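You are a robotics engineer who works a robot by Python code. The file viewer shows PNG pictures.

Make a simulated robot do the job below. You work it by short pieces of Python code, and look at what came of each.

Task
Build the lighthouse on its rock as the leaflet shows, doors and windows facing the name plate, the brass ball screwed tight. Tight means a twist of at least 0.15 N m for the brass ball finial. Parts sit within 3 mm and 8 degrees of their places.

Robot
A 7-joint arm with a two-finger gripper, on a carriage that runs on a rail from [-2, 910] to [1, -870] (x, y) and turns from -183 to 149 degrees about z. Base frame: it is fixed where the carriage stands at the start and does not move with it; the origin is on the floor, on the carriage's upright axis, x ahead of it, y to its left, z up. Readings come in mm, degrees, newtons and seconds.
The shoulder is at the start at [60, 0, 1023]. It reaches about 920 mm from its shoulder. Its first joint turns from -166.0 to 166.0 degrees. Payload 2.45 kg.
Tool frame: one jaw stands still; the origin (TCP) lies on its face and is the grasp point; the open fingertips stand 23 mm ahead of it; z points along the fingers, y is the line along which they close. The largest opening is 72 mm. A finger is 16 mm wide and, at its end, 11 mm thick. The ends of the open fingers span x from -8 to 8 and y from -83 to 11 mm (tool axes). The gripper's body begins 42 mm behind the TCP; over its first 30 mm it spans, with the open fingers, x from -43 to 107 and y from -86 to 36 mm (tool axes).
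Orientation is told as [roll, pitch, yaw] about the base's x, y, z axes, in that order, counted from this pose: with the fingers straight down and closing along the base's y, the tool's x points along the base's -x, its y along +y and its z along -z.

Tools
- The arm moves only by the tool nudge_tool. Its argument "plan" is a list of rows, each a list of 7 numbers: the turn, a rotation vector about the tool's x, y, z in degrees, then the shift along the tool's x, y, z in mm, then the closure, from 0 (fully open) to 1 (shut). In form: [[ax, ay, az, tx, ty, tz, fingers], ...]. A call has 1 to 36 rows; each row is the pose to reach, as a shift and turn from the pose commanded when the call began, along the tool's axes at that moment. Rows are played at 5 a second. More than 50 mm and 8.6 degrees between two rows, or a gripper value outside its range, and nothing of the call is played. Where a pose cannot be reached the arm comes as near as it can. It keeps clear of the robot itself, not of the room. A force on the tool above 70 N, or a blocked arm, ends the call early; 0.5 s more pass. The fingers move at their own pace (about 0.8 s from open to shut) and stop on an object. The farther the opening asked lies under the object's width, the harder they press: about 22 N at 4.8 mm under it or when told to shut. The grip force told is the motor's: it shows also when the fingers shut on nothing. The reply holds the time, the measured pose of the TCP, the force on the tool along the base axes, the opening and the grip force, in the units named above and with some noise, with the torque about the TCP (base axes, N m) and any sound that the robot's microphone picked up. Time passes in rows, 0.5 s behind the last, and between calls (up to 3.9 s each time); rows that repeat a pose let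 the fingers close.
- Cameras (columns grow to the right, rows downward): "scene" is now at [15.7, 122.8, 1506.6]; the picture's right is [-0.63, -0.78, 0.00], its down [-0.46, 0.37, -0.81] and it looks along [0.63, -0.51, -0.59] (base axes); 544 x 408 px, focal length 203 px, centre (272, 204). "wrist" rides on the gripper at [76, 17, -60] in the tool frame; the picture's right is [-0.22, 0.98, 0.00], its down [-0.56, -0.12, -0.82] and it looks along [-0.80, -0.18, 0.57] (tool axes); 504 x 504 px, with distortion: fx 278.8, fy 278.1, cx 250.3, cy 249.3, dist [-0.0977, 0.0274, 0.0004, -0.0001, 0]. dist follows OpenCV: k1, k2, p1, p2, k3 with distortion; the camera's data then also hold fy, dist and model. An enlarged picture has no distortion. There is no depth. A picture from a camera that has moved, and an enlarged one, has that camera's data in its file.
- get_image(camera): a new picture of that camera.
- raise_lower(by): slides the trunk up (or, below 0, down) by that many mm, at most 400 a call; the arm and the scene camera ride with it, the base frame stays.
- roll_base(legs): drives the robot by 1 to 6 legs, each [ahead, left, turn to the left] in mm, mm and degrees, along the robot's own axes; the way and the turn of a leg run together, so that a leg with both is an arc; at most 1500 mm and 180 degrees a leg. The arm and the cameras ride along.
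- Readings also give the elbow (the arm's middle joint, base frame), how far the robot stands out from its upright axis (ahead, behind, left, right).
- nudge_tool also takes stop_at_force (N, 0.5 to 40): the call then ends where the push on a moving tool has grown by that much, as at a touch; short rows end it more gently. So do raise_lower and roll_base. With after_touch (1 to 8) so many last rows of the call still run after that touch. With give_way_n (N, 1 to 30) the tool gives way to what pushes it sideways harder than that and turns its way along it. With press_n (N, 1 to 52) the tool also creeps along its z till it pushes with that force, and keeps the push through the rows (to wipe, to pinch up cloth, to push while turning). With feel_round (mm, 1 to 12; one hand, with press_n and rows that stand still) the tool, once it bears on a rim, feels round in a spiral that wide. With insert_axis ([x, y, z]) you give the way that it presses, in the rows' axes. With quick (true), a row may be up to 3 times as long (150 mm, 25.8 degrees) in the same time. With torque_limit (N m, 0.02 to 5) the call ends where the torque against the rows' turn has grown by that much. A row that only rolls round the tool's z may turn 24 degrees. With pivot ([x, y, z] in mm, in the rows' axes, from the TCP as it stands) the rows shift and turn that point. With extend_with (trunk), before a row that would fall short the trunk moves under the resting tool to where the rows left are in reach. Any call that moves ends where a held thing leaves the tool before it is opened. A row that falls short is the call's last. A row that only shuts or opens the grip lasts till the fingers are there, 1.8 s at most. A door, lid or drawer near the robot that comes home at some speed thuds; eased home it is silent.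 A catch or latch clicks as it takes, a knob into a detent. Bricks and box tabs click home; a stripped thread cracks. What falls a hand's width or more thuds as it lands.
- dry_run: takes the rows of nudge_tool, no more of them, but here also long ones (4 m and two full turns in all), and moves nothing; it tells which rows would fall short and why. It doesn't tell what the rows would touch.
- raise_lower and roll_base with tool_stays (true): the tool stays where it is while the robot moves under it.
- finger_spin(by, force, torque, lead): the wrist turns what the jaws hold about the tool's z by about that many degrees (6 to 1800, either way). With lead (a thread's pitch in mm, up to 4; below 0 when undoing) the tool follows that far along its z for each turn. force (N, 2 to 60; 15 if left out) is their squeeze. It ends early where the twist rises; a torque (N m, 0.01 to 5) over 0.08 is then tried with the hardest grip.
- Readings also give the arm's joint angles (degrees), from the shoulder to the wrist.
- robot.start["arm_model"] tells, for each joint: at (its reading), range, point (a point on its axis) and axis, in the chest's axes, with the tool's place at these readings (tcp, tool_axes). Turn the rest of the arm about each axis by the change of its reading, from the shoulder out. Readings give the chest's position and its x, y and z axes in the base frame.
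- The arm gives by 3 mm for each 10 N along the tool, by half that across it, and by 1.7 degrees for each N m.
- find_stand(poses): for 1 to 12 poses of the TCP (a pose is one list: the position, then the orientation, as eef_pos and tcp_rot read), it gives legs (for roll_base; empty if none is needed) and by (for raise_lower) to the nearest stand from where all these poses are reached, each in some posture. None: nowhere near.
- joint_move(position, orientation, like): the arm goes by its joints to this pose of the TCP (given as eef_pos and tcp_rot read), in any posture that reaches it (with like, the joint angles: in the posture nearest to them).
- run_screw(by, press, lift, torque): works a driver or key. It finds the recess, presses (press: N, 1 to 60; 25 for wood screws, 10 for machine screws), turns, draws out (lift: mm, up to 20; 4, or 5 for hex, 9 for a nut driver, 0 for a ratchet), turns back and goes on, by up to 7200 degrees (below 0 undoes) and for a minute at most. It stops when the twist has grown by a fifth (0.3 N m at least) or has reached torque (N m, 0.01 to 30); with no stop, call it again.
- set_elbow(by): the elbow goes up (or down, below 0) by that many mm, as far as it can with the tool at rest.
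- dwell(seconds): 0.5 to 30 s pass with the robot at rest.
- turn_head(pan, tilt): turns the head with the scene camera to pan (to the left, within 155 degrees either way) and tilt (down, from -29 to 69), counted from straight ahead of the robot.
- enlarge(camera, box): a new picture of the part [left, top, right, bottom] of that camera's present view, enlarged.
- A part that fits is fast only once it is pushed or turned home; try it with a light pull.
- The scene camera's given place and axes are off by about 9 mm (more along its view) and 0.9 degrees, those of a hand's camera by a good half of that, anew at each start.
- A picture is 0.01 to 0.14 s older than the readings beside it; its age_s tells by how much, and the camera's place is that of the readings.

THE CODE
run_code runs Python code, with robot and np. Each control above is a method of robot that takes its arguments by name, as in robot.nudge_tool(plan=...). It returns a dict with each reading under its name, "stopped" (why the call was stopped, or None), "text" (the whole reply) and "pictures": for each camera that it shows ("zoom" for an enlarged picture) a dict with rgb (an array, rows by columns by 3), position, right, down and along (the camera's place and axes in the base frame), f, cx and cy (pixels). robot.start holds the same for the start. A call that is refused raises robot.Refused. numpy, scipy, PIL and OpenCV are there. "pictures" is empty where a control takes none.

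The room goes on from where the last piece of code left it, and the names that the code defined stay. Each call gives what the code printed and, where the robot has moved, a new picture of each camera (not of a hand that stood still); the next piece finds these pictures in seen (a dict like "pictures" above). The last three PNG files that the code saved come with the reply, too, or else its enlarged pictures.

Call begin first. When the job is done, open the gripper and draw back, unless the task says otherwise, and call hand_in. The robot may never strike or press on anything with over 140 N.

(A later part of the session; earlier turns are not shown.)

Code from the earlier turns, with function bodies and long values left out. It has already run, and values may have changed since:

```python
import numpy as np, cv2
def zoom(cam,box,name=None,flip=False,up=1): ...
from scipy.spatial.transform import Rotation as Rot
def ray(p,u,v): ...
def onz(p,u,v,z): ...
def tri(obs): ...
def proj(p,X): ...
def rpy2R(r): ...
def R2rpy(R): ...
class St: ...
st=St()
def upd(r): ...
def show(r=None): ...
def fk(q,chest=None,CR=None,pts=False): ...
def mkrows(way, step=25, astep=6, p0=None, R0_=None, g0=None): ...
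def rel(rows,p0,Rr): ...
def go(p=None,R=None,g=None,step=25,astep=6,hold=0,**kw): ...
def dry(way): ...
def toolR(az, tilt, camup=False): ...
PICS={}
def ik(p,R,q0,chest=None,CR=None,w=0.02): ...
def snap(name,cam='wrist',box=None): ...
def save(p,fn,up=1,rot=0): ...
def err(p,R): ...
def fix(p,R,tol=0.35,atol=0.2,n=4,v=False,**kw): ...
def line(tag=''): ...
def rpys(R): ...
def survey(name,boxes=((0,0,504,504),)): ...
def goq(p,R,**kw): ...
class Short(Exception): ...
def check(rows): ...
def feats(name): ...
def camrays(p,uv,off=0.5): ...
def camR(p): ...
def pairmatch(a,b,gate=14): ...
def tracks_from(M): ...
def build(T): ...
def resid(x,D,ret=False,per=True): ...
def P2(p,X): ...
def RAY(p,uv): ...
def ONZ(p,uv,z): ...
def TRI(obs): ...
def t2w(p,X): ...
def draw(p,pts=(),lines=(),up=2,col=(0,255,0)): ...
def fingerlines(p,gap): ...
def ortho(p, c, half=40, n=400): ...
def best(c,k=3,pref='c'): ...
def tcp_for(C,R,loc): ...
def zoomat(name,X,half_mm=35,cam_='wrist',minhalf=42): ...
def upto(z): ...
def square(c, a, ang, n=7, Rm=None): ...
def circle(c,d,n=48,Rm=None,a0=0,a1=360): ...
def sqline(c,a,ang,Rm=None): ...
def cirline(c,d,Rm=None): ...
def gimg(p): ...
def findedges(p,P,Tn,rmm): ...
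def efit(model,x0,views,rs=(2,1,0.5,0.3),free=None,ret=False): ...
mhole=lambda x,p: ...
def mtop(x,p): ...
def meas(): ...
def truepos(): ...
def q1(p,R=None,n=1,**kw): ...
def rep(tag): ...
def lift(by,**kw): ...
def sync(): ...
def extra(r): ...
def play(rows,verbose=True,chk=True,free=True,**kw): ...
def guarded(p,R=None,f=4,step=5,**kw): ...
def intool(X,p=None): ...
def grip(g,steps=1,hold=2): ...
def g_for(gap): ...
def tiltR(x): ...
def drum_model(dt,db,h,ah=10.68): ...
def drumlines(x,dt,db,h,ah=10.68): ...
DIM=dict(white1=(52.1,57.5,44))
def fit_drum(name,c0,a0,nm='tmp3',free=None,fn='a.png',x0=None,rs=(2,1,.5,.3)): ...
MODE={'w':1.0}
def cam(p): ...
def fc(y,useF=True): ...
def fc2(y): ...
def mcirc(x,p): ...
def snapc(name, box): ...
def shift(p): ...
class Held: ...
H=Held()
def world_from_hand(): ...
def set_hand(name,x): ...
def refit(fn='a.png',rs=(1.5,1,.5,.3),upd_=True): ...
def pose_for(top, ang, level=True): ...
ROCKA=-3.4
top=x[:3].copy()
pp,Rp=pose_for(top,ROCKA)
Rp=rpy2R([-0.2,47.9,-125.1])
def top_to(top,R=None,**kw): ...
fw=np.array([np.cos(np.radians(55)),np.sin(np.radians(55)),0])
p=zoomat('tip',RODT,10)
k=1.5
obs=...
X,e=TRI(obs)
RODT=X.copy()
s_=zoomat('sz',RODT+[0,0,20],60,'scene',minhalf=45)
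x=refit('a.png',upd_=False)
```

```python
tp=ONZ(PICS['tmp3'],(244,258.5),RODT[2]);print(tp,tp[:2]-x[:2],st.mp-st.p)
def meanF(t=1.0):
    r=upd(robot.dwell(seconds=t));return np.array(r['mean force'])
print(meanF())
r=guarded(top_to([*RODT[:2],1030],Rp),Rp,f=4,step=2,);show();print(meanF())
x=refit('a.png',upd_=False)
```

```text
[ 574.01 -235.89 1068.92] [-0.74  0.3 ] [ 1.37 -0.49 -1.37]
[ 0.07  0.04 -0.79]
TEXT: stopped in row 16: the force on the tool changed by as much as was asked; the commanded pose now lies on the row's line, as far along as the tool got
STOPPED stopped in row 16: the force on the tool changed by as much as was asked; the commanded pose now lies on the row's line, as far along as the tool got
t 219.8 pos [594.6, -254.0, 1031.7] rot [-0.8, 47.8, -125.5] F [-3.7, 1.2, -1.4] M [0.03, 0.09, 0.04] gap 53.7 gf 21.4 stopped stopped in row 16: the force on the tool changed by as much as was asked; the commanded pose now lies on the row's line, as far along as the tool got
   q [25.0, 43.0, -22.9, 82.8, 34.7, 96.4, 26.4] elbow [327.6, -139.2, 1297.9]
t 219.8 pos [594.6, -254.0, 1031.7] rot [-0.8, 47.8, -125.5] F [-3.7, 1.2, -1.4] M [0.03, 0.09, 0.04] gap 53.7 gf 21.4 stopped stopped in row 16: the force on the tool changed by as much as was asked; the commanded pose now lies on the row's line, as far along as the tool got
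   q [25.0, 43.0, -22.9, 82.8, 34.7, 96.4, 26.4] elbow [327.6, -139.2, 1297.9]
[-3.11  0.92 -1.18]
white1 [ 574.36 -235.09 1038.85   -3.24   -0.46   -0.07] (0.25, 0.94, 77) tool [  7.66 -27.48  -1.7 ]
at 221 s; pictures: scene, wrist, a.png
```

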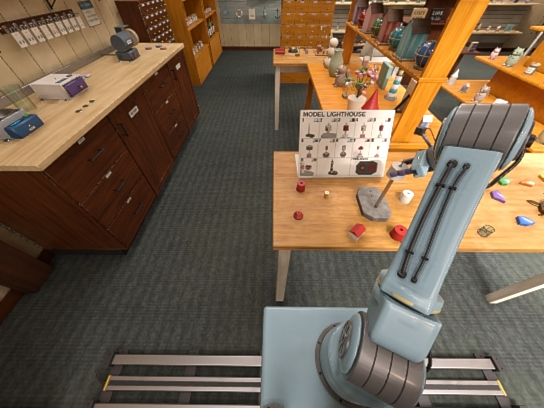

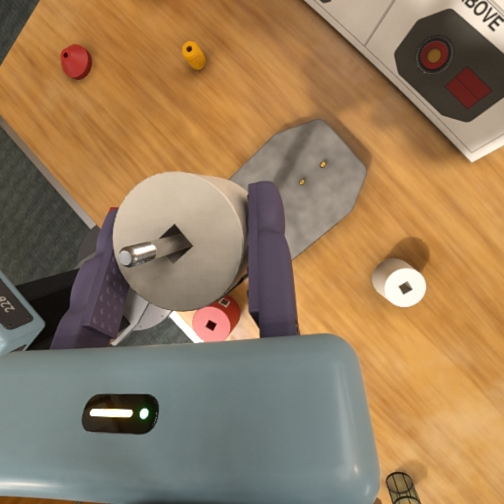

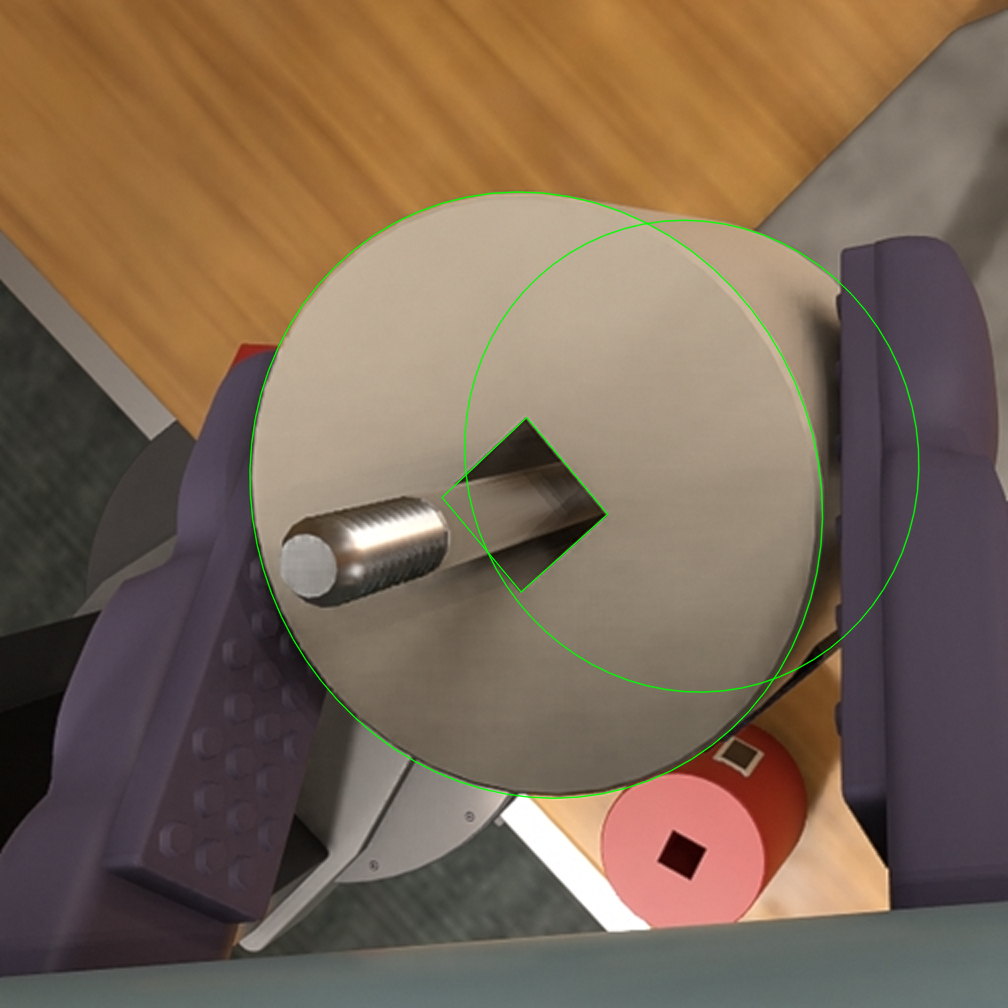

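```python
def play(rows,verbose=True,chk=True,free=True,**kw):
    if chk and (np.linalg.norm(rows[-1][0]-st.p)>15 or len(rows)>8):
        t=check(rows)
        if not t.startswith('every row is in reach'): raise Short(t)
    for i in range(0,len(rows),36):
        ch=rows[i:i+36];moved=np.linalg.norm(ch[-1][0]-st.p)>1.2
        rot=np.degrees(Rot.from_matrix(ch[-1][1]@st.R.T).magnitude())>1
        p0=st.p.copy()
        r=upd(robot.nudge_tool(plan=rel(ch,st.p,st.R),**kw))
        st.grip=ch[-1][2]
        ex=extra(r)
        online=bool(r['stopped']) and "lies on the row's line" in r['stopped'] and not rot
        if ex and not online and (verbose or not ex.startswith('mean force') or '|' in ex): print('TEXT:',ex[:700])
        if online and 'after_touch' not in kw:
            d=ch[-1][0]-p0;L=np.linalg.norm(d)
            if L>0: st.p=p0+d/L*np.clip((st.mp-p0)@d/L,0,L)
            break
        elif r['stopped'] or any(k in kw for k in('press_n','give_way_n')):
            sync()
            if r['stopped']: break
        else:
            st.p,st.R=ch[-1][0].copy(),ch[-1][1].copy()
            d=st.mp-st.p
            if np.linalg.norm(d)>8 or 'out of reach' in ex:
                sync(); show(); raise Short('off by %s'%d)
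            if moved and free:
                st.n+=1; st.p=st.p+d*max(0.12,1/st.n)
            if rot and free:
                st.R=Rot.from_rotvec(Rot.from_matrix(st.mR@st.R.T).as_rotvec()*0.4).as_matrix()@st.R
    if verbose: show()
    return r
def guarded(p,R=None,f=4,step=5,**kw):
    r=go(p,R,step=step,stop_at_force=f,verbose=False,**kw)
    if r['stopped']: print('STOPPED',r['stopped'][:70],st.mp,r['ft_force'])
    return r
st.p[:2]=top_to(RODT,Rp)[:2];st.R=Rp.copy()
def slide_down(ztop,seg=12,k=0.22,fz=2.5,f=5,w=0.0,maxit=40,F=None):
    F=meanF(0.6) if F is None else F
    for it in range(maxit):
        zt=(st.p+st.R@H.c)[2]
        if zt<=ztop+0.2: print('reached');break
        lat=F[:2]*k*(np.linalg.norm(F[:2])>0.7);n=np.linalg.norm(lat);lat*=min(1,1.2/max(n,1e-9))
        if n>0.6: play([(st.p+[*lat,0],st.R,st.grip)],verbose=False,chk=False,free=False);lat*=0
        r=go(st.p+[*lat,-min(seg,zt-ztop)],step=3,stop_at_force=f,verbose=False,free=False,chk=False)
        F=meanF(0.6)
        print('top cmd',st.p+st.R@H.c,'read',st.mp+st.mR@H.c,'F',F,'M',st.last['moment'],'gap',st.last['finger_gap'],'STOP' if r['stopped'] else '')
        if F[2]+w>fz or (r['stopped'] and r['ft_force'][2]+w>fz+1): print('bears');break
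        if r['stopped'] and 'force on the tool changed' not in r['stopped']: break
    return F
F=slide_down(980,w=0.8)
x=refit('a.png',upd_=False)
```

```text
top cmd [ 572.43 -235.42 1026.26] read [ 573.15 -235.09 1028.06] F [-0.33 -0.02 -0.63] M [-0.04, 0.0, 0.01] gap 53.7 
top cmd [ 572.43 -235.42 1014.26] read [ 572.95 -235.19 1016.66] F [-0.05 -0.03 -0.39] M [-0.03, 0.01, -0.01] gap 53.7 
top cmd [ 572.43 -235.42 1002.26] read [ 573.13 -235.72 1004.79] F [-2.93  0.05  0.96] M [0.02, 0.03, 0.0] gap 53.7 
top cmd [ 571.79 -235.41  990.26] read [ 571.01 -236.54  991.66] F [ 0.42  0.53 -0.91] M [0.0, -0.02, -0.02] gap 53.7 
top cmd [ 571.79 -235.41  980.  ] read [ 571.97 -235.57  982.16] F [ 2.53 -0.38 -0.06] M [0.0, 0.01, -0.01] gap 53.7 
reached
white1 [ 572.06 -235.55  982.37   -2.87   -0.27   -0.14] (0.25, 0.83, 72) tool [  7.6  -27.49  -1.59]
at 231 s; pictures: scene, wrist, a.png
```

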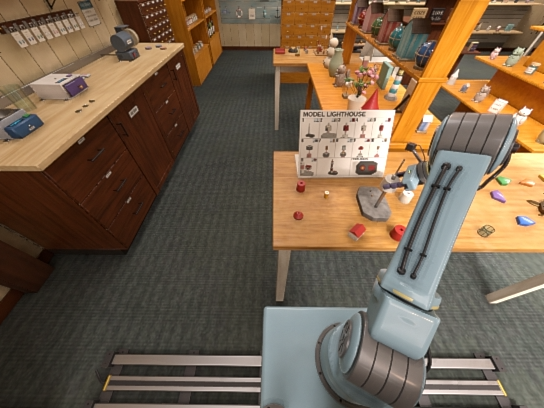

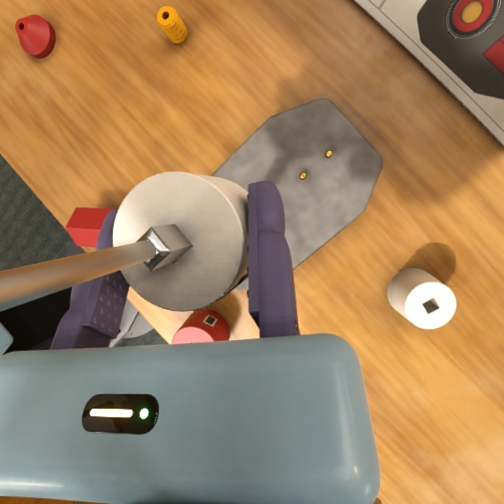

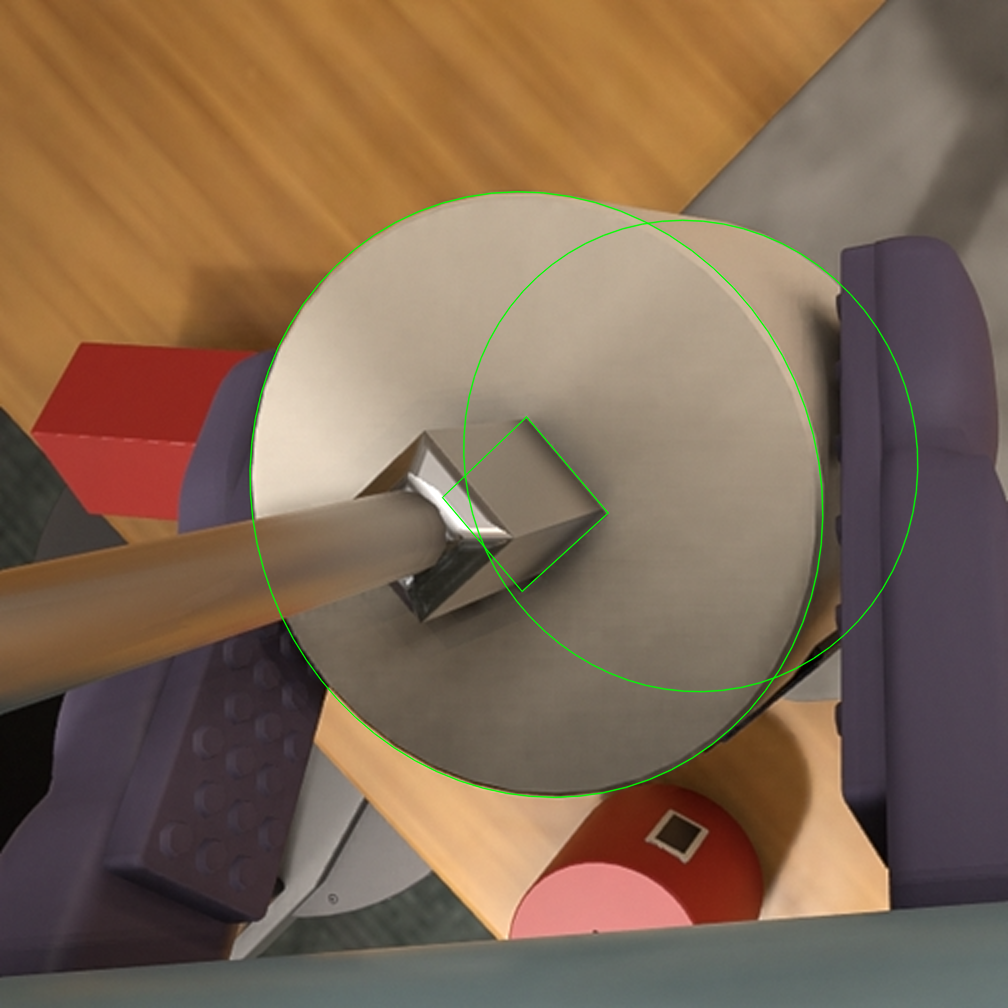

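```python
F=slide_down(876,w=0.8,seg=15,k=0.17,f=6)
F=slide_down(860,w=0.8,seg=4,k=0.17,f=4,F=F)
x=refit('a.png',upd_=False);show()
```

```text
top cmd [ 572.24 -235.45  965.  ] read [ 571.47 -234.67  968.06] F [ 3.9  -2.6   1.43] M [0.08, 0.06, 0.0] gap 53.7 
top cmd [ 572.9  -235.89  950.  ] read [ 573.71 -236.03  952.36] F [ 0.23  0.03 -0.66] M [0.0, 0.0, -0.01] gap 53.7 
top cmd [ 572.9  -235.89  935.  ] read [ 573.7  -236.96  937.79] F [-4.04  0.37  0.84] M [0.0, 0.04, 0.03] gap 53.7 
top cmd [ 572.22 -235.83  920.  ] read [ 572.75 -235.99  922.36] F [-0.59  0.06 -0.5 ] M [-0.02, 0.02, 0.01] gap 53.7 
top cmd [ 572.22 -235.83  905.  ] read [ 572.95 -235.19  906.06] F [-0.26 -0.02 -0.87] M [0.0, -0.02, 0.0] gap 53.7 
top cmd [ 572.22 -235.83  890.  ] read [ 573.15 -235.09  892.16] F [ 0.22 -0.74 -0.69] M [0.03, 0.0, 0.01] gap 53.7 
top cmd [ 572.25 -235.95  876.  ] read [ 571.98 -235.16  879.06] F [ 0.98 -0.39  0.09] M [-0.01, -0.01, 0.01] gap 53.7 
reached
top cmd [ 572.42 -236.02  872.  ] read [ 572.67 -234.86  874.03] F [ 1.1   0.24 -0.58] M [-0.04, -0.01, -0.03] gap 53.7 
top cmd [ 572.61 -235.98  868.  ] read [ 572.03 -234.81  870.43] F [ 0.27 -2.16 -0.61] M [0.04, 0.0, 0.03] gap 53.7 
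top cmd [ 572.65 -236.35  864.  ] read [ 573.72 -236.43  867.3 ] F [-0.48  0.79  0.54] M [0.04, 0.04, -0.01] gap 53.7 
top cmd [ 572.65 -236.35  864.  ] read [ 572.12 -236.43  866.9 ] F [0.61 0.13 0.39] M [0.05, 0.0, -0.02] gap 53.7 STOP
top cmd [ 572.65 -236.35  864.  ] read [ 572.12 -236.43  866.9 ] F [-0.04 -0.23  0.26] M [0.01, -0.01, -0.02] gap 53.7 STOP
top cmd [ 572.65 -236.35  864.  ] read [ 572.12 -236.43  866.9 ] F [0.19 0.17 0.26] M [-0.02, 0.0, 0.01] gap 53.7 STOP
top cmd [ 572.65 -236.35  864.  ] read [ 572.26 -236.5   866.8 ] F [-0.44  1.4   0.34] M [0.06, 0.0, -0.06] gap 53.7 STOP
top cmd [ 572.65 -236.35  864.  ] read [ 572.22 -236.43  866.9 ] F [ 0.    0.26 -0.09] M [0.05, 0.01, -0.01] gap 53.7 STOP
top cmd [ 572.65 -236.35  864.  ] read [ 572.22 -236.43  866.9 ] F [0.58 0.43 0.24] M [0.06, 0.03, -0.02] gap 53.7 STOP
top cmd [ 572.65 -236.35  864.  ] read [ 572.22 -236.43  866.9 ] F [0.37 0.07 0.42] M [0.03, 0.0, 0.01] gap 53.7 STOP
top cmd [ 572.65 -236.35  864.  ] read [ 572.22 -236.43  866.9 ] F [0.11 0.01 0.12] M [0.03, -0.01, -0.02] gap 53.7 STOP
top cmd [ 572.65 -236.35  864.  ] read [ 572.32 -236.03  867.2 ] F [ 0.07 -0.31  0.19] M [0.05, 0.0, 0.0] gap 53.7 STOP
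top cmd [ 572.65 -236.35  864.  ] read [ 572.32 -236.03  867.2 ] F [ 0.51 -0.28  0.78] M [-0.01, -0.04, -0.02] gap 53.7 STOP
top cmd [ 572.65 -236.35  864.  ] read [ 572.32 -236.03  867.2 ] F [ 0.05 -0.26  0.28] M [0.03, 0.0, 0.02] gap 53.7 STOP
top cmd [ 572.65 -236.35  864.  ] read [ 572.32 -236.03  867.2 ] F [ 0.08 -0.02  0.29] M [0.03, -0.03, 0.04] gap 53.7 STOP
top cmd [ 572.65 -236.35  864.  ] read [ 572.32 -236.03  867.2 ] F [-0.03 -0.05  0.06] M [0.01, -0.01, -0.02] gap 53.7 STOP
top cmd [ 572.65 -236.35  864.  ] read [ 572.32 -236.03  867.2 ] F [0.15 0.09 0.7 ] M [0.04, 0.0, 0.0] gap 53.7 STOP
top cmd [ 572.65 -236.35  864.  ] read [ 572.22 -236.13  867.2 ] F [ 0.37 -0.02  0.57] M [0.04, -0.04, 0.0] gap 53.7 STOP
top cmd [ 572.65 -236.35  864.  ] read [ 572.02 -236.14  867.1 ] F [1.05 1.41 0.63] M [0.07, 0.02, -0.08] gap 53.7 STOP
top cmd [ 572.65 -236.35  864.  ] read [ 571.96 -236.    867.2 ] F [0.57 0.27 0.51] M [0.05, 0.0, 0.0] gap 53.7 STOP
top cmd [ 572.65 -236.35  864.  ] read [ 571.97 -235.97  867.16] F [ 0.1  -0.19  0.4 ] M [0.03, 0.0, -0.01] gap 53.7 STOP
top cmd [ 572.65 -236.35  864.  ] read [ 571.96 -236.    867.2 ] F [ 0.23  0.3  -0.15] M [0.02, 0.01, -0.01] gap 53.7 STOP
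top cmd [ 572.65 -236.35  864.  ] read [ 572.95 -236.91  866.3 ] F [1.01 0.61 0.09] M [0.04, -0.03, -0.06] gap 53.7 STOP
top cmd [ 572.65 -236.35  864.  ] read [ 572.98 -236.86  866.36] F [ 2.1  -0.01  0.05] M [0.0, -0.02, -0.09] gap 53.7 STOP
top cmd [ 572.65 -236.35  864.  ] read [ 572.88 -236.86  866.36] F [ 2.29 -0.42  0.41] M [0.06, -0.01, -0.06] gap 53.7 STOP
top cmd [ 572.65 -236.35  864.  ] read [ 572.96 -236.79  866.39] F [ 0.42 -0.17  0.4 ] M [0.04, -0.01, -0.02] gap 53.7 STOP
top cmd [ 572.65 -236.35  864.  ] read [ 572.96 -236.79  866.39] F [0.27 0.08 0.23] M [0.03, -0.03, -0.02] gap 53.7 STOP
top cmd [ 572.65 -236.35  864.  ] read [ 572.88 -236.76  866.36] F [ 2.31 -0.57  0.58] M [0.0, 0.07, -0.05] gap 53.7 STOP
top cmd [ 572.65 -236.35  864.  ] read [ 572.88 -236.76  866.36] F [ 2.38 -0.79  0.37] M [0.05, 0.0, 0.0] gap 53.7 STOP
top cmd [ 572.65 -236.35  864.  ] read [ 572.96 -236.79  866.29] F [-0.03  0.35  0.35] M [0.04, 0.04, 0.03] gap 53.7 STOP
top cmd [ 572.65 -236.35  864.  ] read [ 572.96 -236.79  866.39] F [ 0.35 -0.14  0.22] M [0.03, 0.05, -0.02] gap 53.7 STOP
top cmd [ 572.65 -236.35  864.  ] read [ 572.98 -236.88  866.32] F [-0.05  1.13  0.42] M [0.1, 0.02, -0.06] gap 53.7 STOP
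top cmd [ 572.65 -236.35  864.  ] read [ 573.08 -236.98  866.32] F [-0.52  1.89  0.22] M [0.06, 0.0, -0.02] gap 53.7 STOP
top cmd [ 572.65 -236.35  864.  ] read [ 573.08 -236.98  866.32] F [-0.23  1.44  0.22] M [0.13, 0.04, -0.06] gap 53.7 STOP
top cmd [ 572.65 -236.35  864.  ] read [ 573.08 -236.97  866.3 ] F [-0.08  1.45  0.12] M [0.09, 0.01, -0.06] gap 53.7 STOP
top cmd [ 572.65 -236.35  864.  ] read [ 573.2  -236.97  866.33] F [-0.21  2.09  0.45] M [0.12, 0.01, -0.04] gap 53.7 STOP
top cmd [ 572.65 -236.35  864.  ] read [ 573.06 -236.89  866.39] F [0.43 0.39 0.27] M [0.03, 0.01, -0.02] gap 53.7 STOP
top cmd [ 572.65 -236.35  864.  ] read [ 573.06 -236.89  866.29] F [0.4  0.53 0.53] M [0.04, 0.03, -0.04] gap 53.7 STOP
top cmd [ 572.65 -236.35  864.  ] read [ 573.06 -237.    866.33] F [0.07 1.51 0.49] M [0.08, -0.01, -0.05] gap 53.7 STOP
top cmd [ 572.65 -236.35  864.  ] read [ 572.9  -236.94  866.27] F [1.75 1.33 0.35] M [0.08, 0.05, -0.07] gap 53.7 STOP
white1 [ 573.02 -236.93  866.64   -2.95   -0.27   -0.27] (0.19, 0.91, 66) tool [  7.73 -27.46  -1.69]
t 310.4 pos [593.2, -255.9, 859.6] rot [-0.5, 48.1, -125.5] F [2.4, 1.3, 0.1] M [0.08, 0.05, -0.07] gap 53.7 gf 21.1 stopped None
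   q [28.0, 57.6, -17.7, 86.7, 47.2, 83.1, 15.4] elbow [376.3, -179.3, 1210.0]
at 310 s; pictures: scene, wrist, a.png
```

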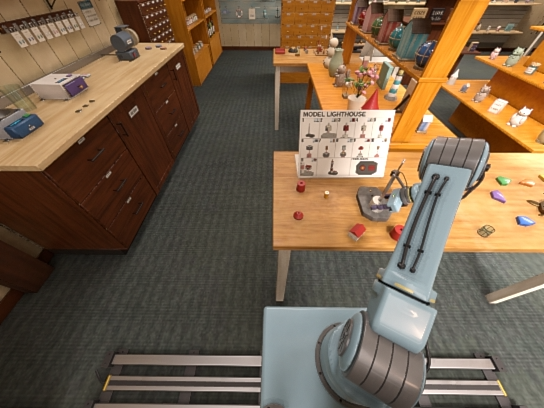

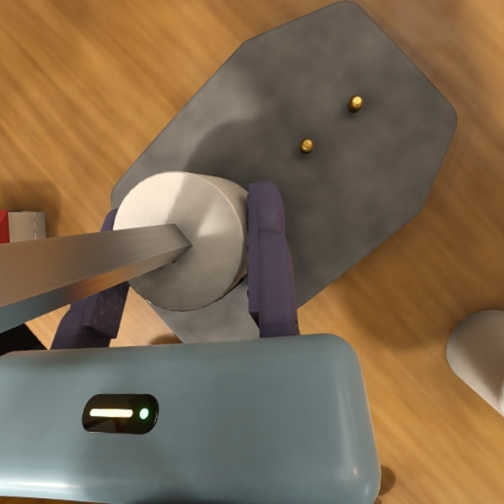

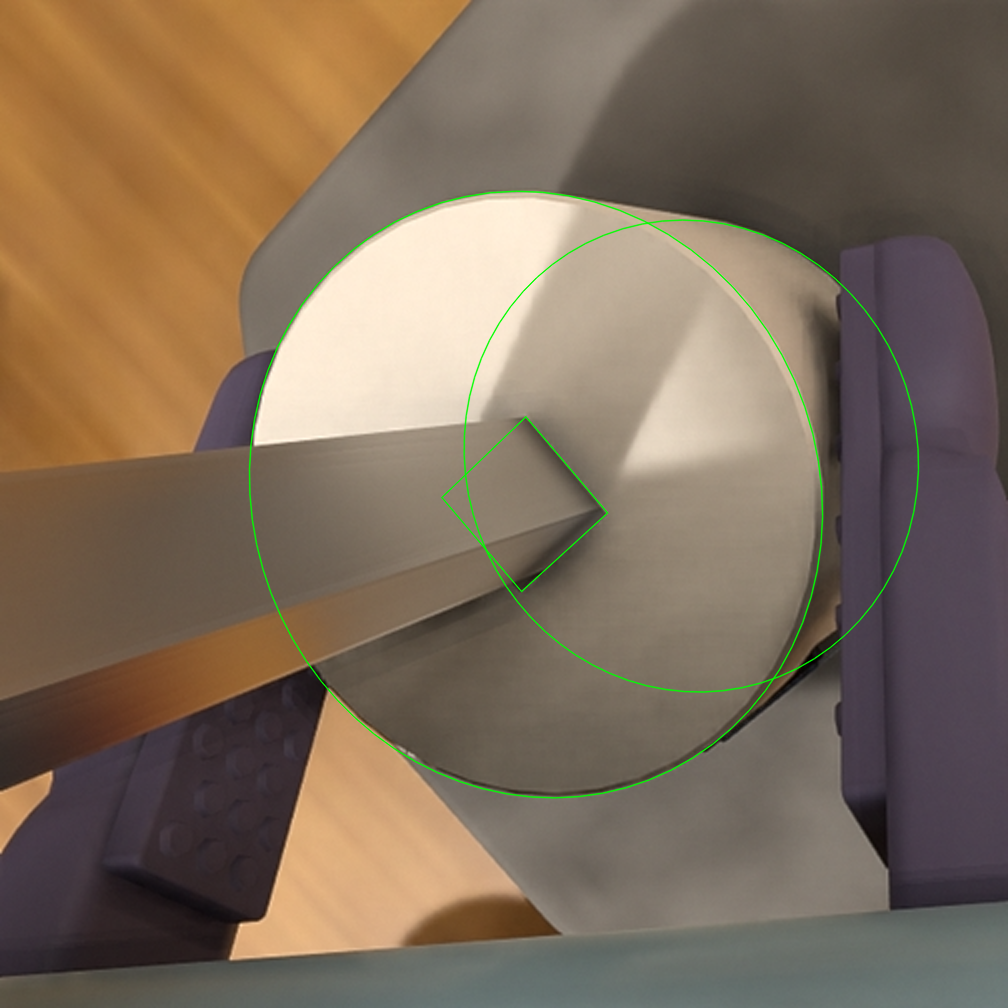

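```python
def slide_down(ztop,seg=12,k=0.17,f=5,w=0.0,maxit=20,F=None,zseat=None):
    F=meanF(0.6) if F is None else F;stops=0
    for it in range(maxit):
        zt=(st.p+st.R@H.c)[2]
        if zt<=ztop+0.2: print('reached');break
        lat=F[:2]*k*(np.linalg.norm(F[:2])>0.7);n=np.linalg.norm(lat);lat*=min(1,1.2/max(n,1e-9))
        if n>0.6: play([(st.p+[*lat,0],st.R,st.grip)],verbose=False,chk=False,free=False);lat*=0
        z0=st.mp[2]
        r=go(st.p+[*lat,-min(seg,zt-ztop)],step=3,stop_at_force=f,verbose=False,free=False,chk=False)
        F=meanF(0.6);zr=(st.mp+st.mR@H.c)[2]
        print('top cmd',st.p+st.R@H.c,'read',st.mp+st.mR@H.c,'F',F,'gap',st.last['finger_gap'],'STOP' if r['stopped'] else '')
        if r['stopped']:
            if 'force on the tool changed' not in r['stopped']: break
            stops=stops+1 if z0-st.mp[2]<2 else 1
            if stops>=2 or (zseat is not None and zr<zseat+1.8): print('bears');break
        else: stops=0
        if F[2]+w>4: print('bears');break
    return F
def release(open_gap=72,side=4,back=55):
    grip(g_for(open_gap),steps=3,hold=3)
    sync()
    guarded(st.p+st.R@[0,side,0],f=4,step=2)
    guarded(st.p+st.R@[0,0,-back],f=4,step=5)
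release();show()
p=snap('r1');save(p,'a.png',2)
```

```text
grip 0.0 gap 71.9 gf 0.0 F [0.1, 0.1, -0.5] mean force: [0.36, 0.27, 0.17]
t 315.5 pos [572.6, -291.7, 896.8] rot [-0.6, 48.1, -125.2] F [-0.8, 0.0, -0.2] M [-0.03, -0.01, 0.02] gap 71.9 gf 0.0 stopped None
   q [31.8, 55.0, -18.3, 84.4, 40.4, 88.7, 15.7] elbow [352.2, -198.5, 1226.6]
at 315 s; pictures: scene, wrist, a.png
```

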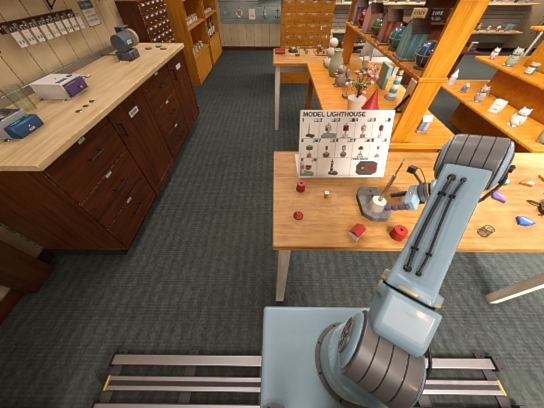

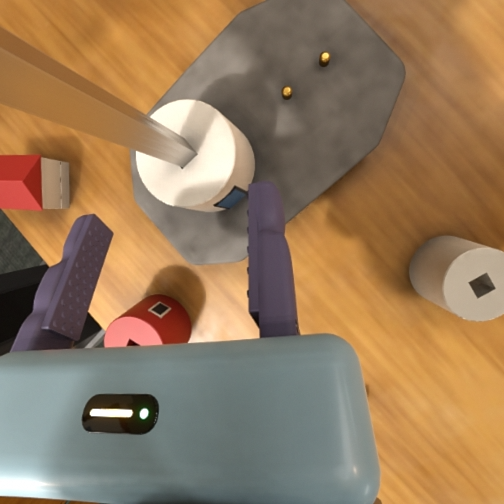

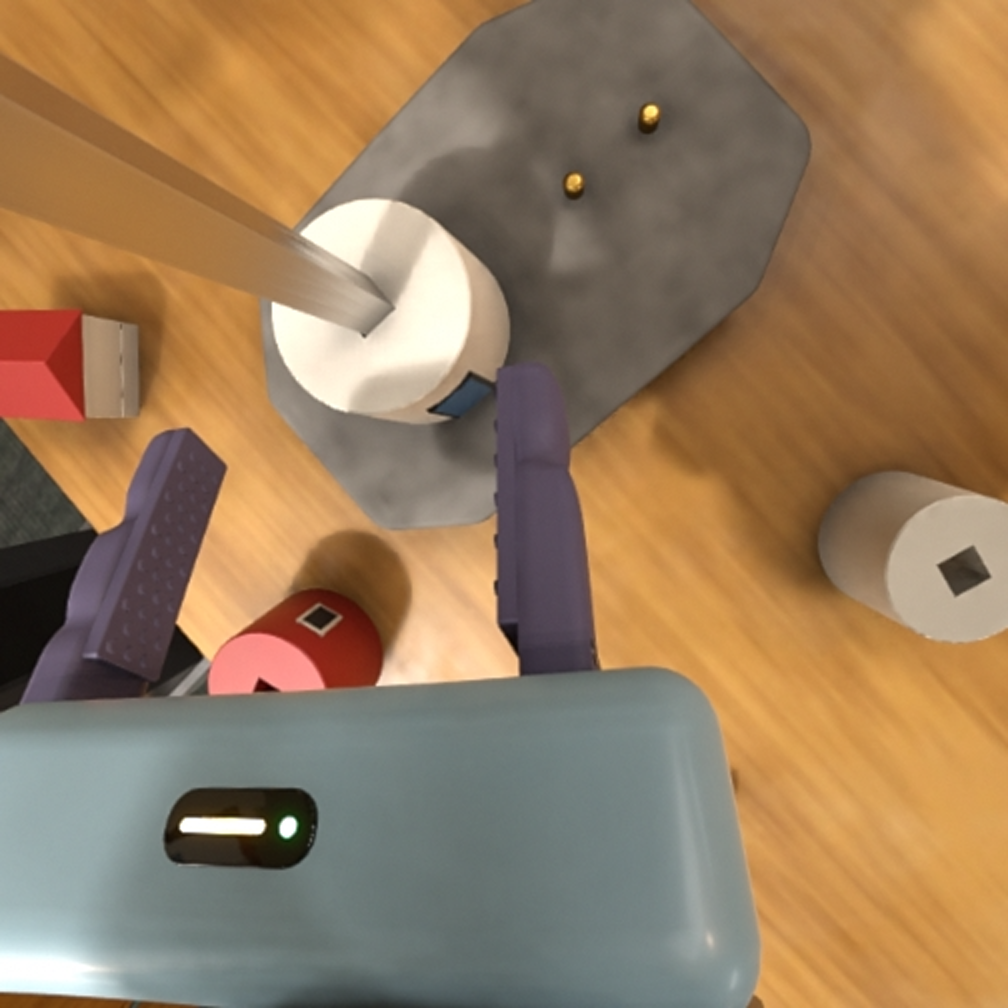

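```python
DIM.update(redA=(46.7,52.1,44),white2=(41.3,46.7,44),redB=(35.9,41.3,44))
def hover_drum(name,C,A,az,tilt=48):
    R=toolR(az,tilt,True);r=DIM[name][0]/2+1.3
    goq(tcp_for(C+[0,0,40],R,[0,-(r+8),6]),R,step=15,astep=5)
    x=fit_drum(name,C,A,free=[0,1,3],rs=(3,2,1,.5,.3))
    return x
def pick_drum(name,x):
    R=st.R.copy();r=DIM[name][0]/2+1.3
    C=np.array(x[:3]);C[:2]-=(st.mp-st.p)[:2]*0.5;G=C-[0,0,11]
    rr=guarded(tcp_for(G,R,[0,-(r+6),6]),R);assert not rr['stopped']
    x=fit_drum(name,C,x[3],free=[0,1,2,3],fn=None,rs=(3,2,1,.5,.3))
    loc=intool(x[:3]-[0,0,11]);d=loc-[0,-(r+1.5),6];print('adjust',d)
    guarded(st.p+R@d,R,step=2)
    grip(g_for(2*r+5),steps=2,hold=1);grip(g_for(2*r-7),steps=6,hold=3)
    R_pick=st.mR.copy()
    q1(st.p+[0,0,3],n=2);q1(st.p+[0,0,3],n=2)
    c0=t2w(dict(tp=st.mp,tR=st.mR),[0,-r+0.3,6])[0]+[0,0,11]
    x=fit_drum(name,c0,x[3],free=[0,1,2,3],rs=(3,2,1,.5,.3))
    set_hand(name,x);print('gap',st.last['finger_gap'],'F',meanF())
    return x
def turn_held(dang,astep=3):
    top=st.p+st.R@H.c;R0_=st.R.copy();n=int(np.ceil(abs(dang)/astep));rows=[]
    for k in range(1,n+1):
        Rk=Rot.from_euler('z',dang*k/n,degrees=True).as_matrix()@R0_
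        rows.append((top-Rk@H.c,Rk,st.grip))
    play(rows,verbose=False)
def put_down(depth=12):
    r=guarded(st.p+[0,0,-depth],f=2.5,step=1.5,free=False);print(meanF());return r
goq(st.p+[-20,-20,30],st.R)
x=hover_drum('redA',np.array([451,-287.2,841.5]),19.5,70);show()
```

```text
redA [ 451.28 -287.78  841.5    19.74    0.      0.  ] (0.47, 0.69, 81) tool [-30.83 -31.63  31.25]
t 318.1 pos [479.8, -301.1, 885.5] rot [0.5, 48.1, -109.8] F [0.2, 0.1, 0.0] M [-0.02, 0.03, -0.03] gap 71.9 gf 0.0 stopped None
   q [39.7, 52.7, -14.5, 91.5, 24.7, 93.1, -0.7] elbow [317.8, -229.5, 1239.8]
at 318 s; pictures: scene, wrist, a.png
```

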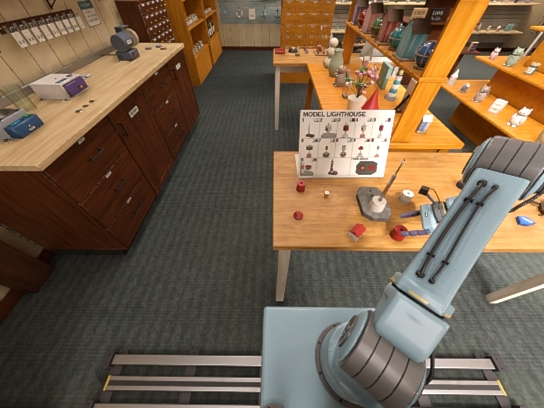

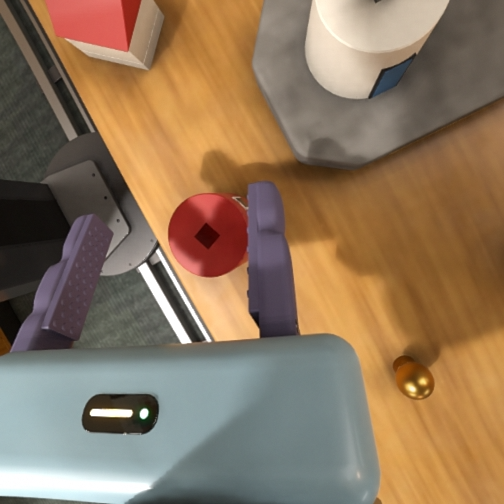

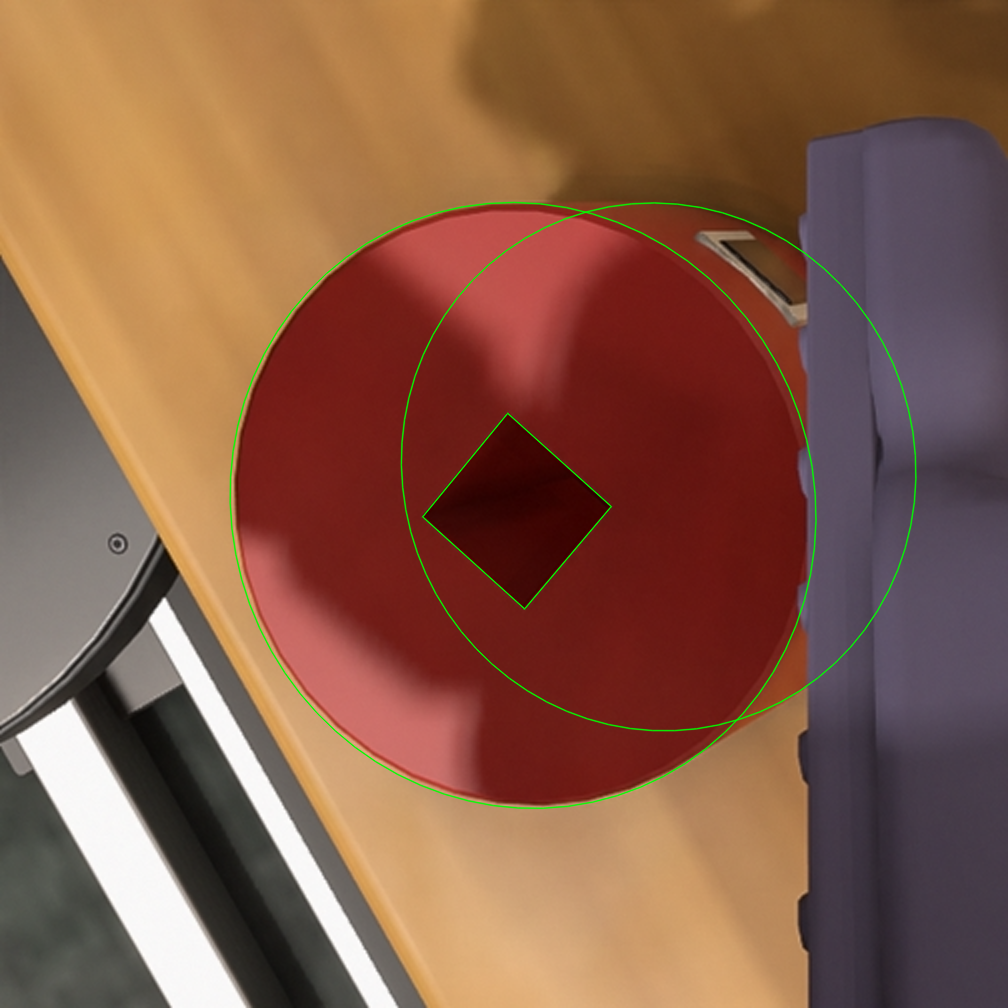

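```python
DIM.update(redA=(46.4,52.1,44),white2=(40.7,46.4,44),redB=(35.0,40.7,44))
x=pick_drum('redA',x)
assert st.last['finger_gap']>45
turn_held(-62);show();x=refit('b.png',upd_=False)
put_down();show()
```

```text
redA [ 450.66 -287.63  841.15   19.58    0.      0.  ] (0.51, 0.68, 88) tool [  9.2  -30.66  -0.56]
adjust [ 1.02 -4.73  0.78]
grip 0.25 gap 53.6 gf 0.1 F [-0.1, -0.7, -0.6] mean force: [-0.1, -0.05, 0.1]
grip 0.41666666666666663 gap 48.2 gf 21.0 F [-0.7, -0.3, -0.4] mean force: [-0.09, 0.16, -0.06]
redA [ 451.76 -287.92  845.4    19.62    0.      0.  ] (0.45, 0.8, 81) tool [  6.16 -24.81   0.16]
gap 48.2 F [-0.13 -0.12 -0.72]
t 332.0 pos [452.3, -313.0, 841.3] rot [0.4, 48.2, -171.7] F [-0.6, -0.8, -0.8] M [0.0, 0.0, -0.01] gap 48.2 gf 21.4 stopped None
   q [33.4, 49.7, -23.8, 122.5, 92.1, 69.9, 2.0] elbow [328.4, -194.9, 1255.0]
redA [ 453.34 -288.57  847.08  -42.29   -0.25    0.16] (0.27, 0.95, 81) tool [  7.35 -24.02  -0.62]
STOPPED stopped in row 6: the force on the tool changed by as much as was aske [ 451.5 -311.3  835.1] [-0.9, -0.8, 0.5]
[-0.34 -0.26 -0.13]
t 334.6 pos [451.5, -311.3, 835.1] rot [0.3, 48.1, -172.0] F [-0.4, 0.2, 0.4] M [0.03, -0.01, 0.0] gap 48.2 gf 20.5 stopped None
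   q [33.4, 50.4, -23.7, 122.6, 93.2, 70.2, 1.0] elbow [331.6, -197.3, 1255.7]
at 335 s; pictures: scene, wrist, a.png, b.png
```

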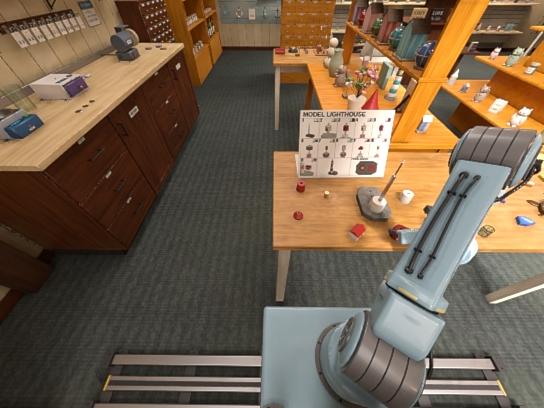

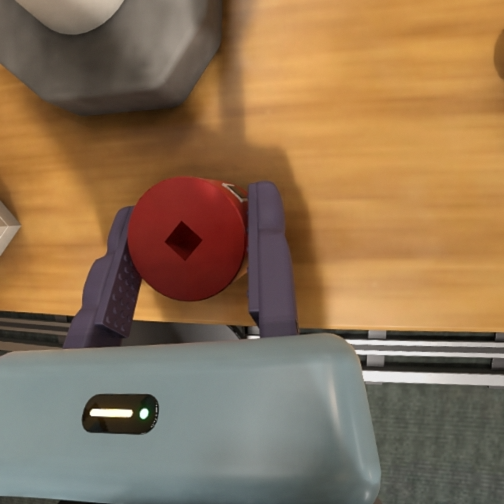

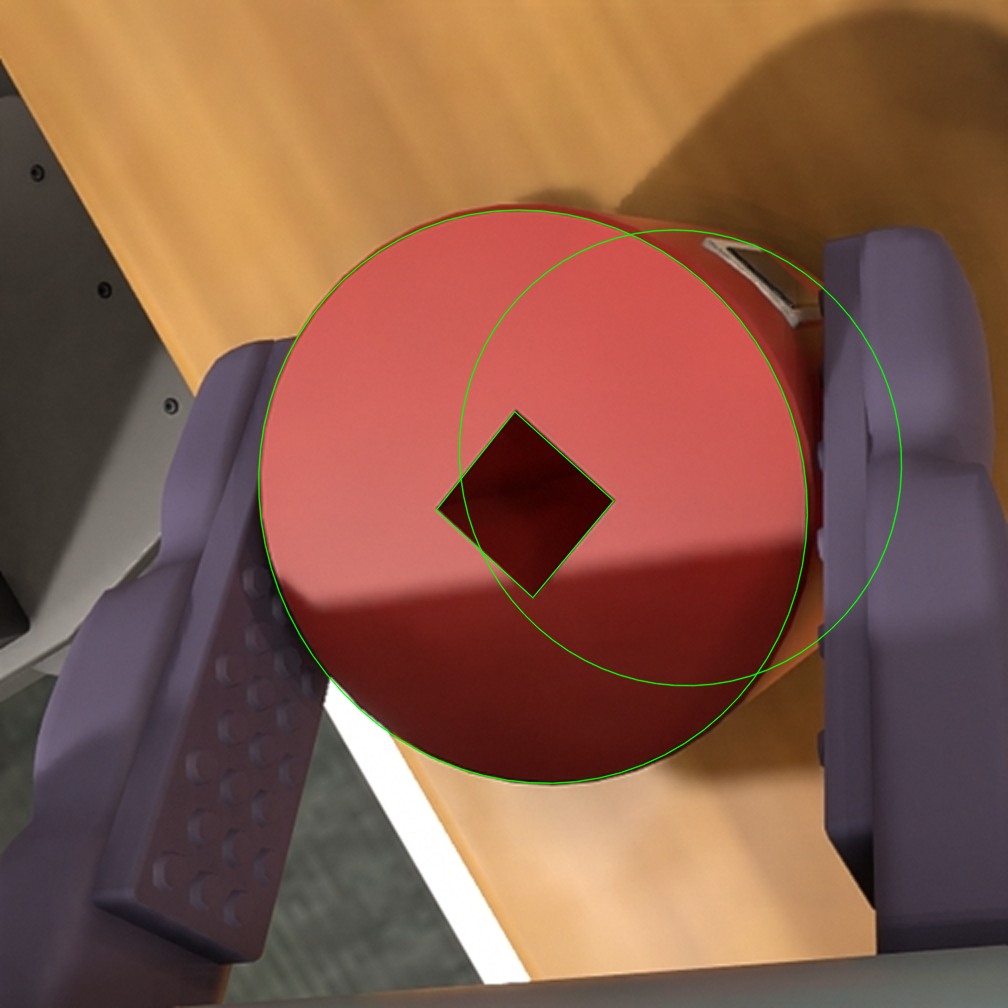

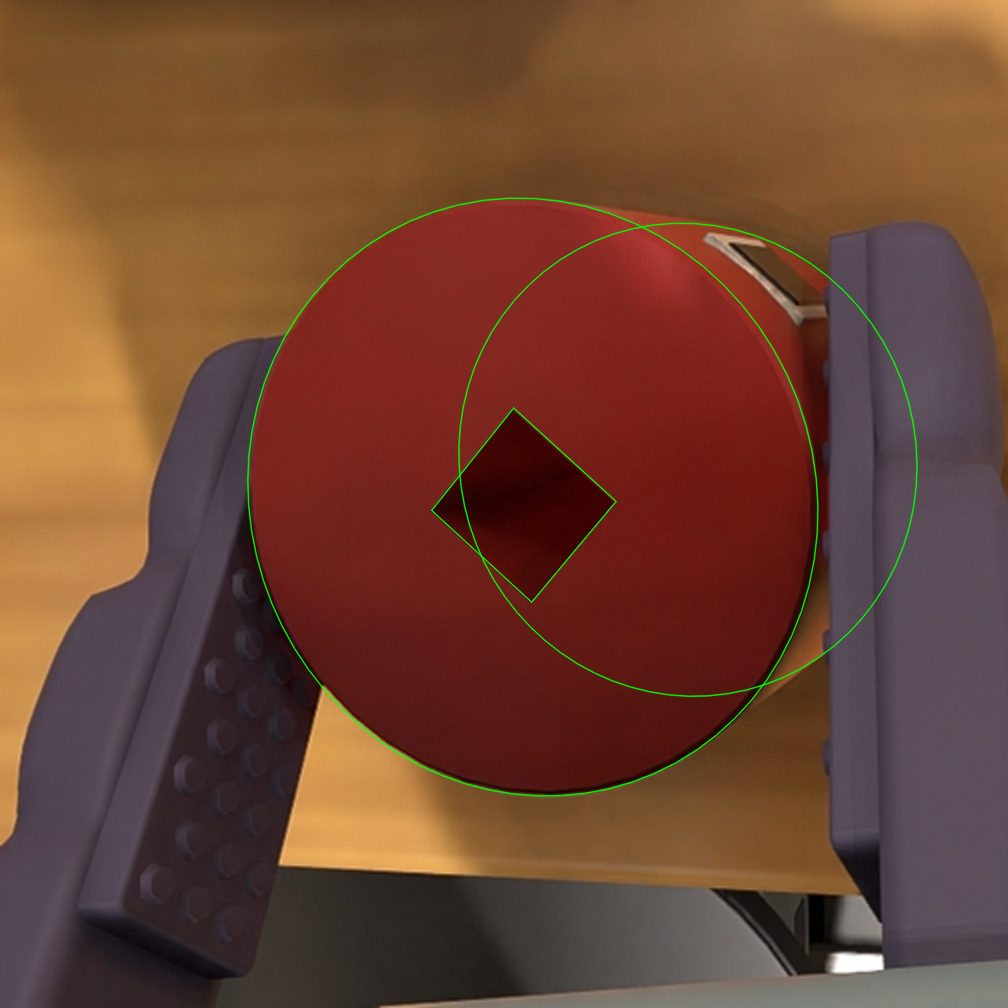

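```python
def fit_drum(name,c0,a0,nm='tmp3',free=None,fn='a.png',x0=None,rs=(2,1,.5,.3)):
    p=zoomat(nm,c0,DIM[name][0]*0.5+11);m=drum_model(*DIM[name])
    x,q=efit(m,[*c0,a0,0,0] if x0 is None else x0,[p],rs=rs,free=free)
    if free is None or 2 in free:
        o,_=cam(p);d=(o-x[:3]);d/=np.linalg.norm(d);xb=x.copy()
        for s_ in (-1.5,0.8,1.6,2.4):
            xx=xb.copy();xx[:3]+=d*s_
            x2,q2=efit(m,xx,[p],rs=(.3,.2,.2),free=free)
            if q2[1]*q2[2]-q2[0]*20>q[1]*q[2]-q[0]*20: x,q=x2,q2
    print(name,x,q,'tool',intool(x[:3]))
    if fn: save(draw(p,lines=drumlines(x,*DIM[name])),fn)
    return x
x=refit(None,upd_=False);C=np.array([x[0],x[1],841.5]);A=x[3]
grip(0,steps=3,hold=3)
guarded(st.p+st.R@[0,6,0],step=2);guarded(st.p+[0,0,50])
Rr=st.R.copy()
for az in (30,55,80):
    R=toolR(az,48,True);goq(tcp_for(C+[0,0,42],R,[0,-32,6]),R,step=15,astep=5)
x=hover_drum('redA',C,A,100);show()
```

```text
redA [ 452.65 -286.88  840.89  -42.62   -0.2     0.27] (0.3, 0.94, 81) tool [  7.34 -24.02  -0.62]
grip 0 gap 72.2 gf 0.0 F [0.4, -0.3, 1.0] mean force: [-0.06, -0.02, 0.06]
redA [ 453.5  -286.44  841.5   -42.8     0.      0.  ] (0.45, 0.82, 82) tool [-30.69 -32.42  33.76]
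t 345.7 pos [486.2, -285.1, 886.9] rot [0.0, 47.9, -79.8] F [-1.1, 0.3, 0.8] M [0.03, 0.02, 0.02] gap 72.2 gf 0.1 stopped None
   q [39.7, 56.8, -5.7, 79.2, -3.7, 106.3, -11.9] elbow [336.4, -232.2, 1211.6]
at 346 s; pictures: scene, wrist, a.png
```

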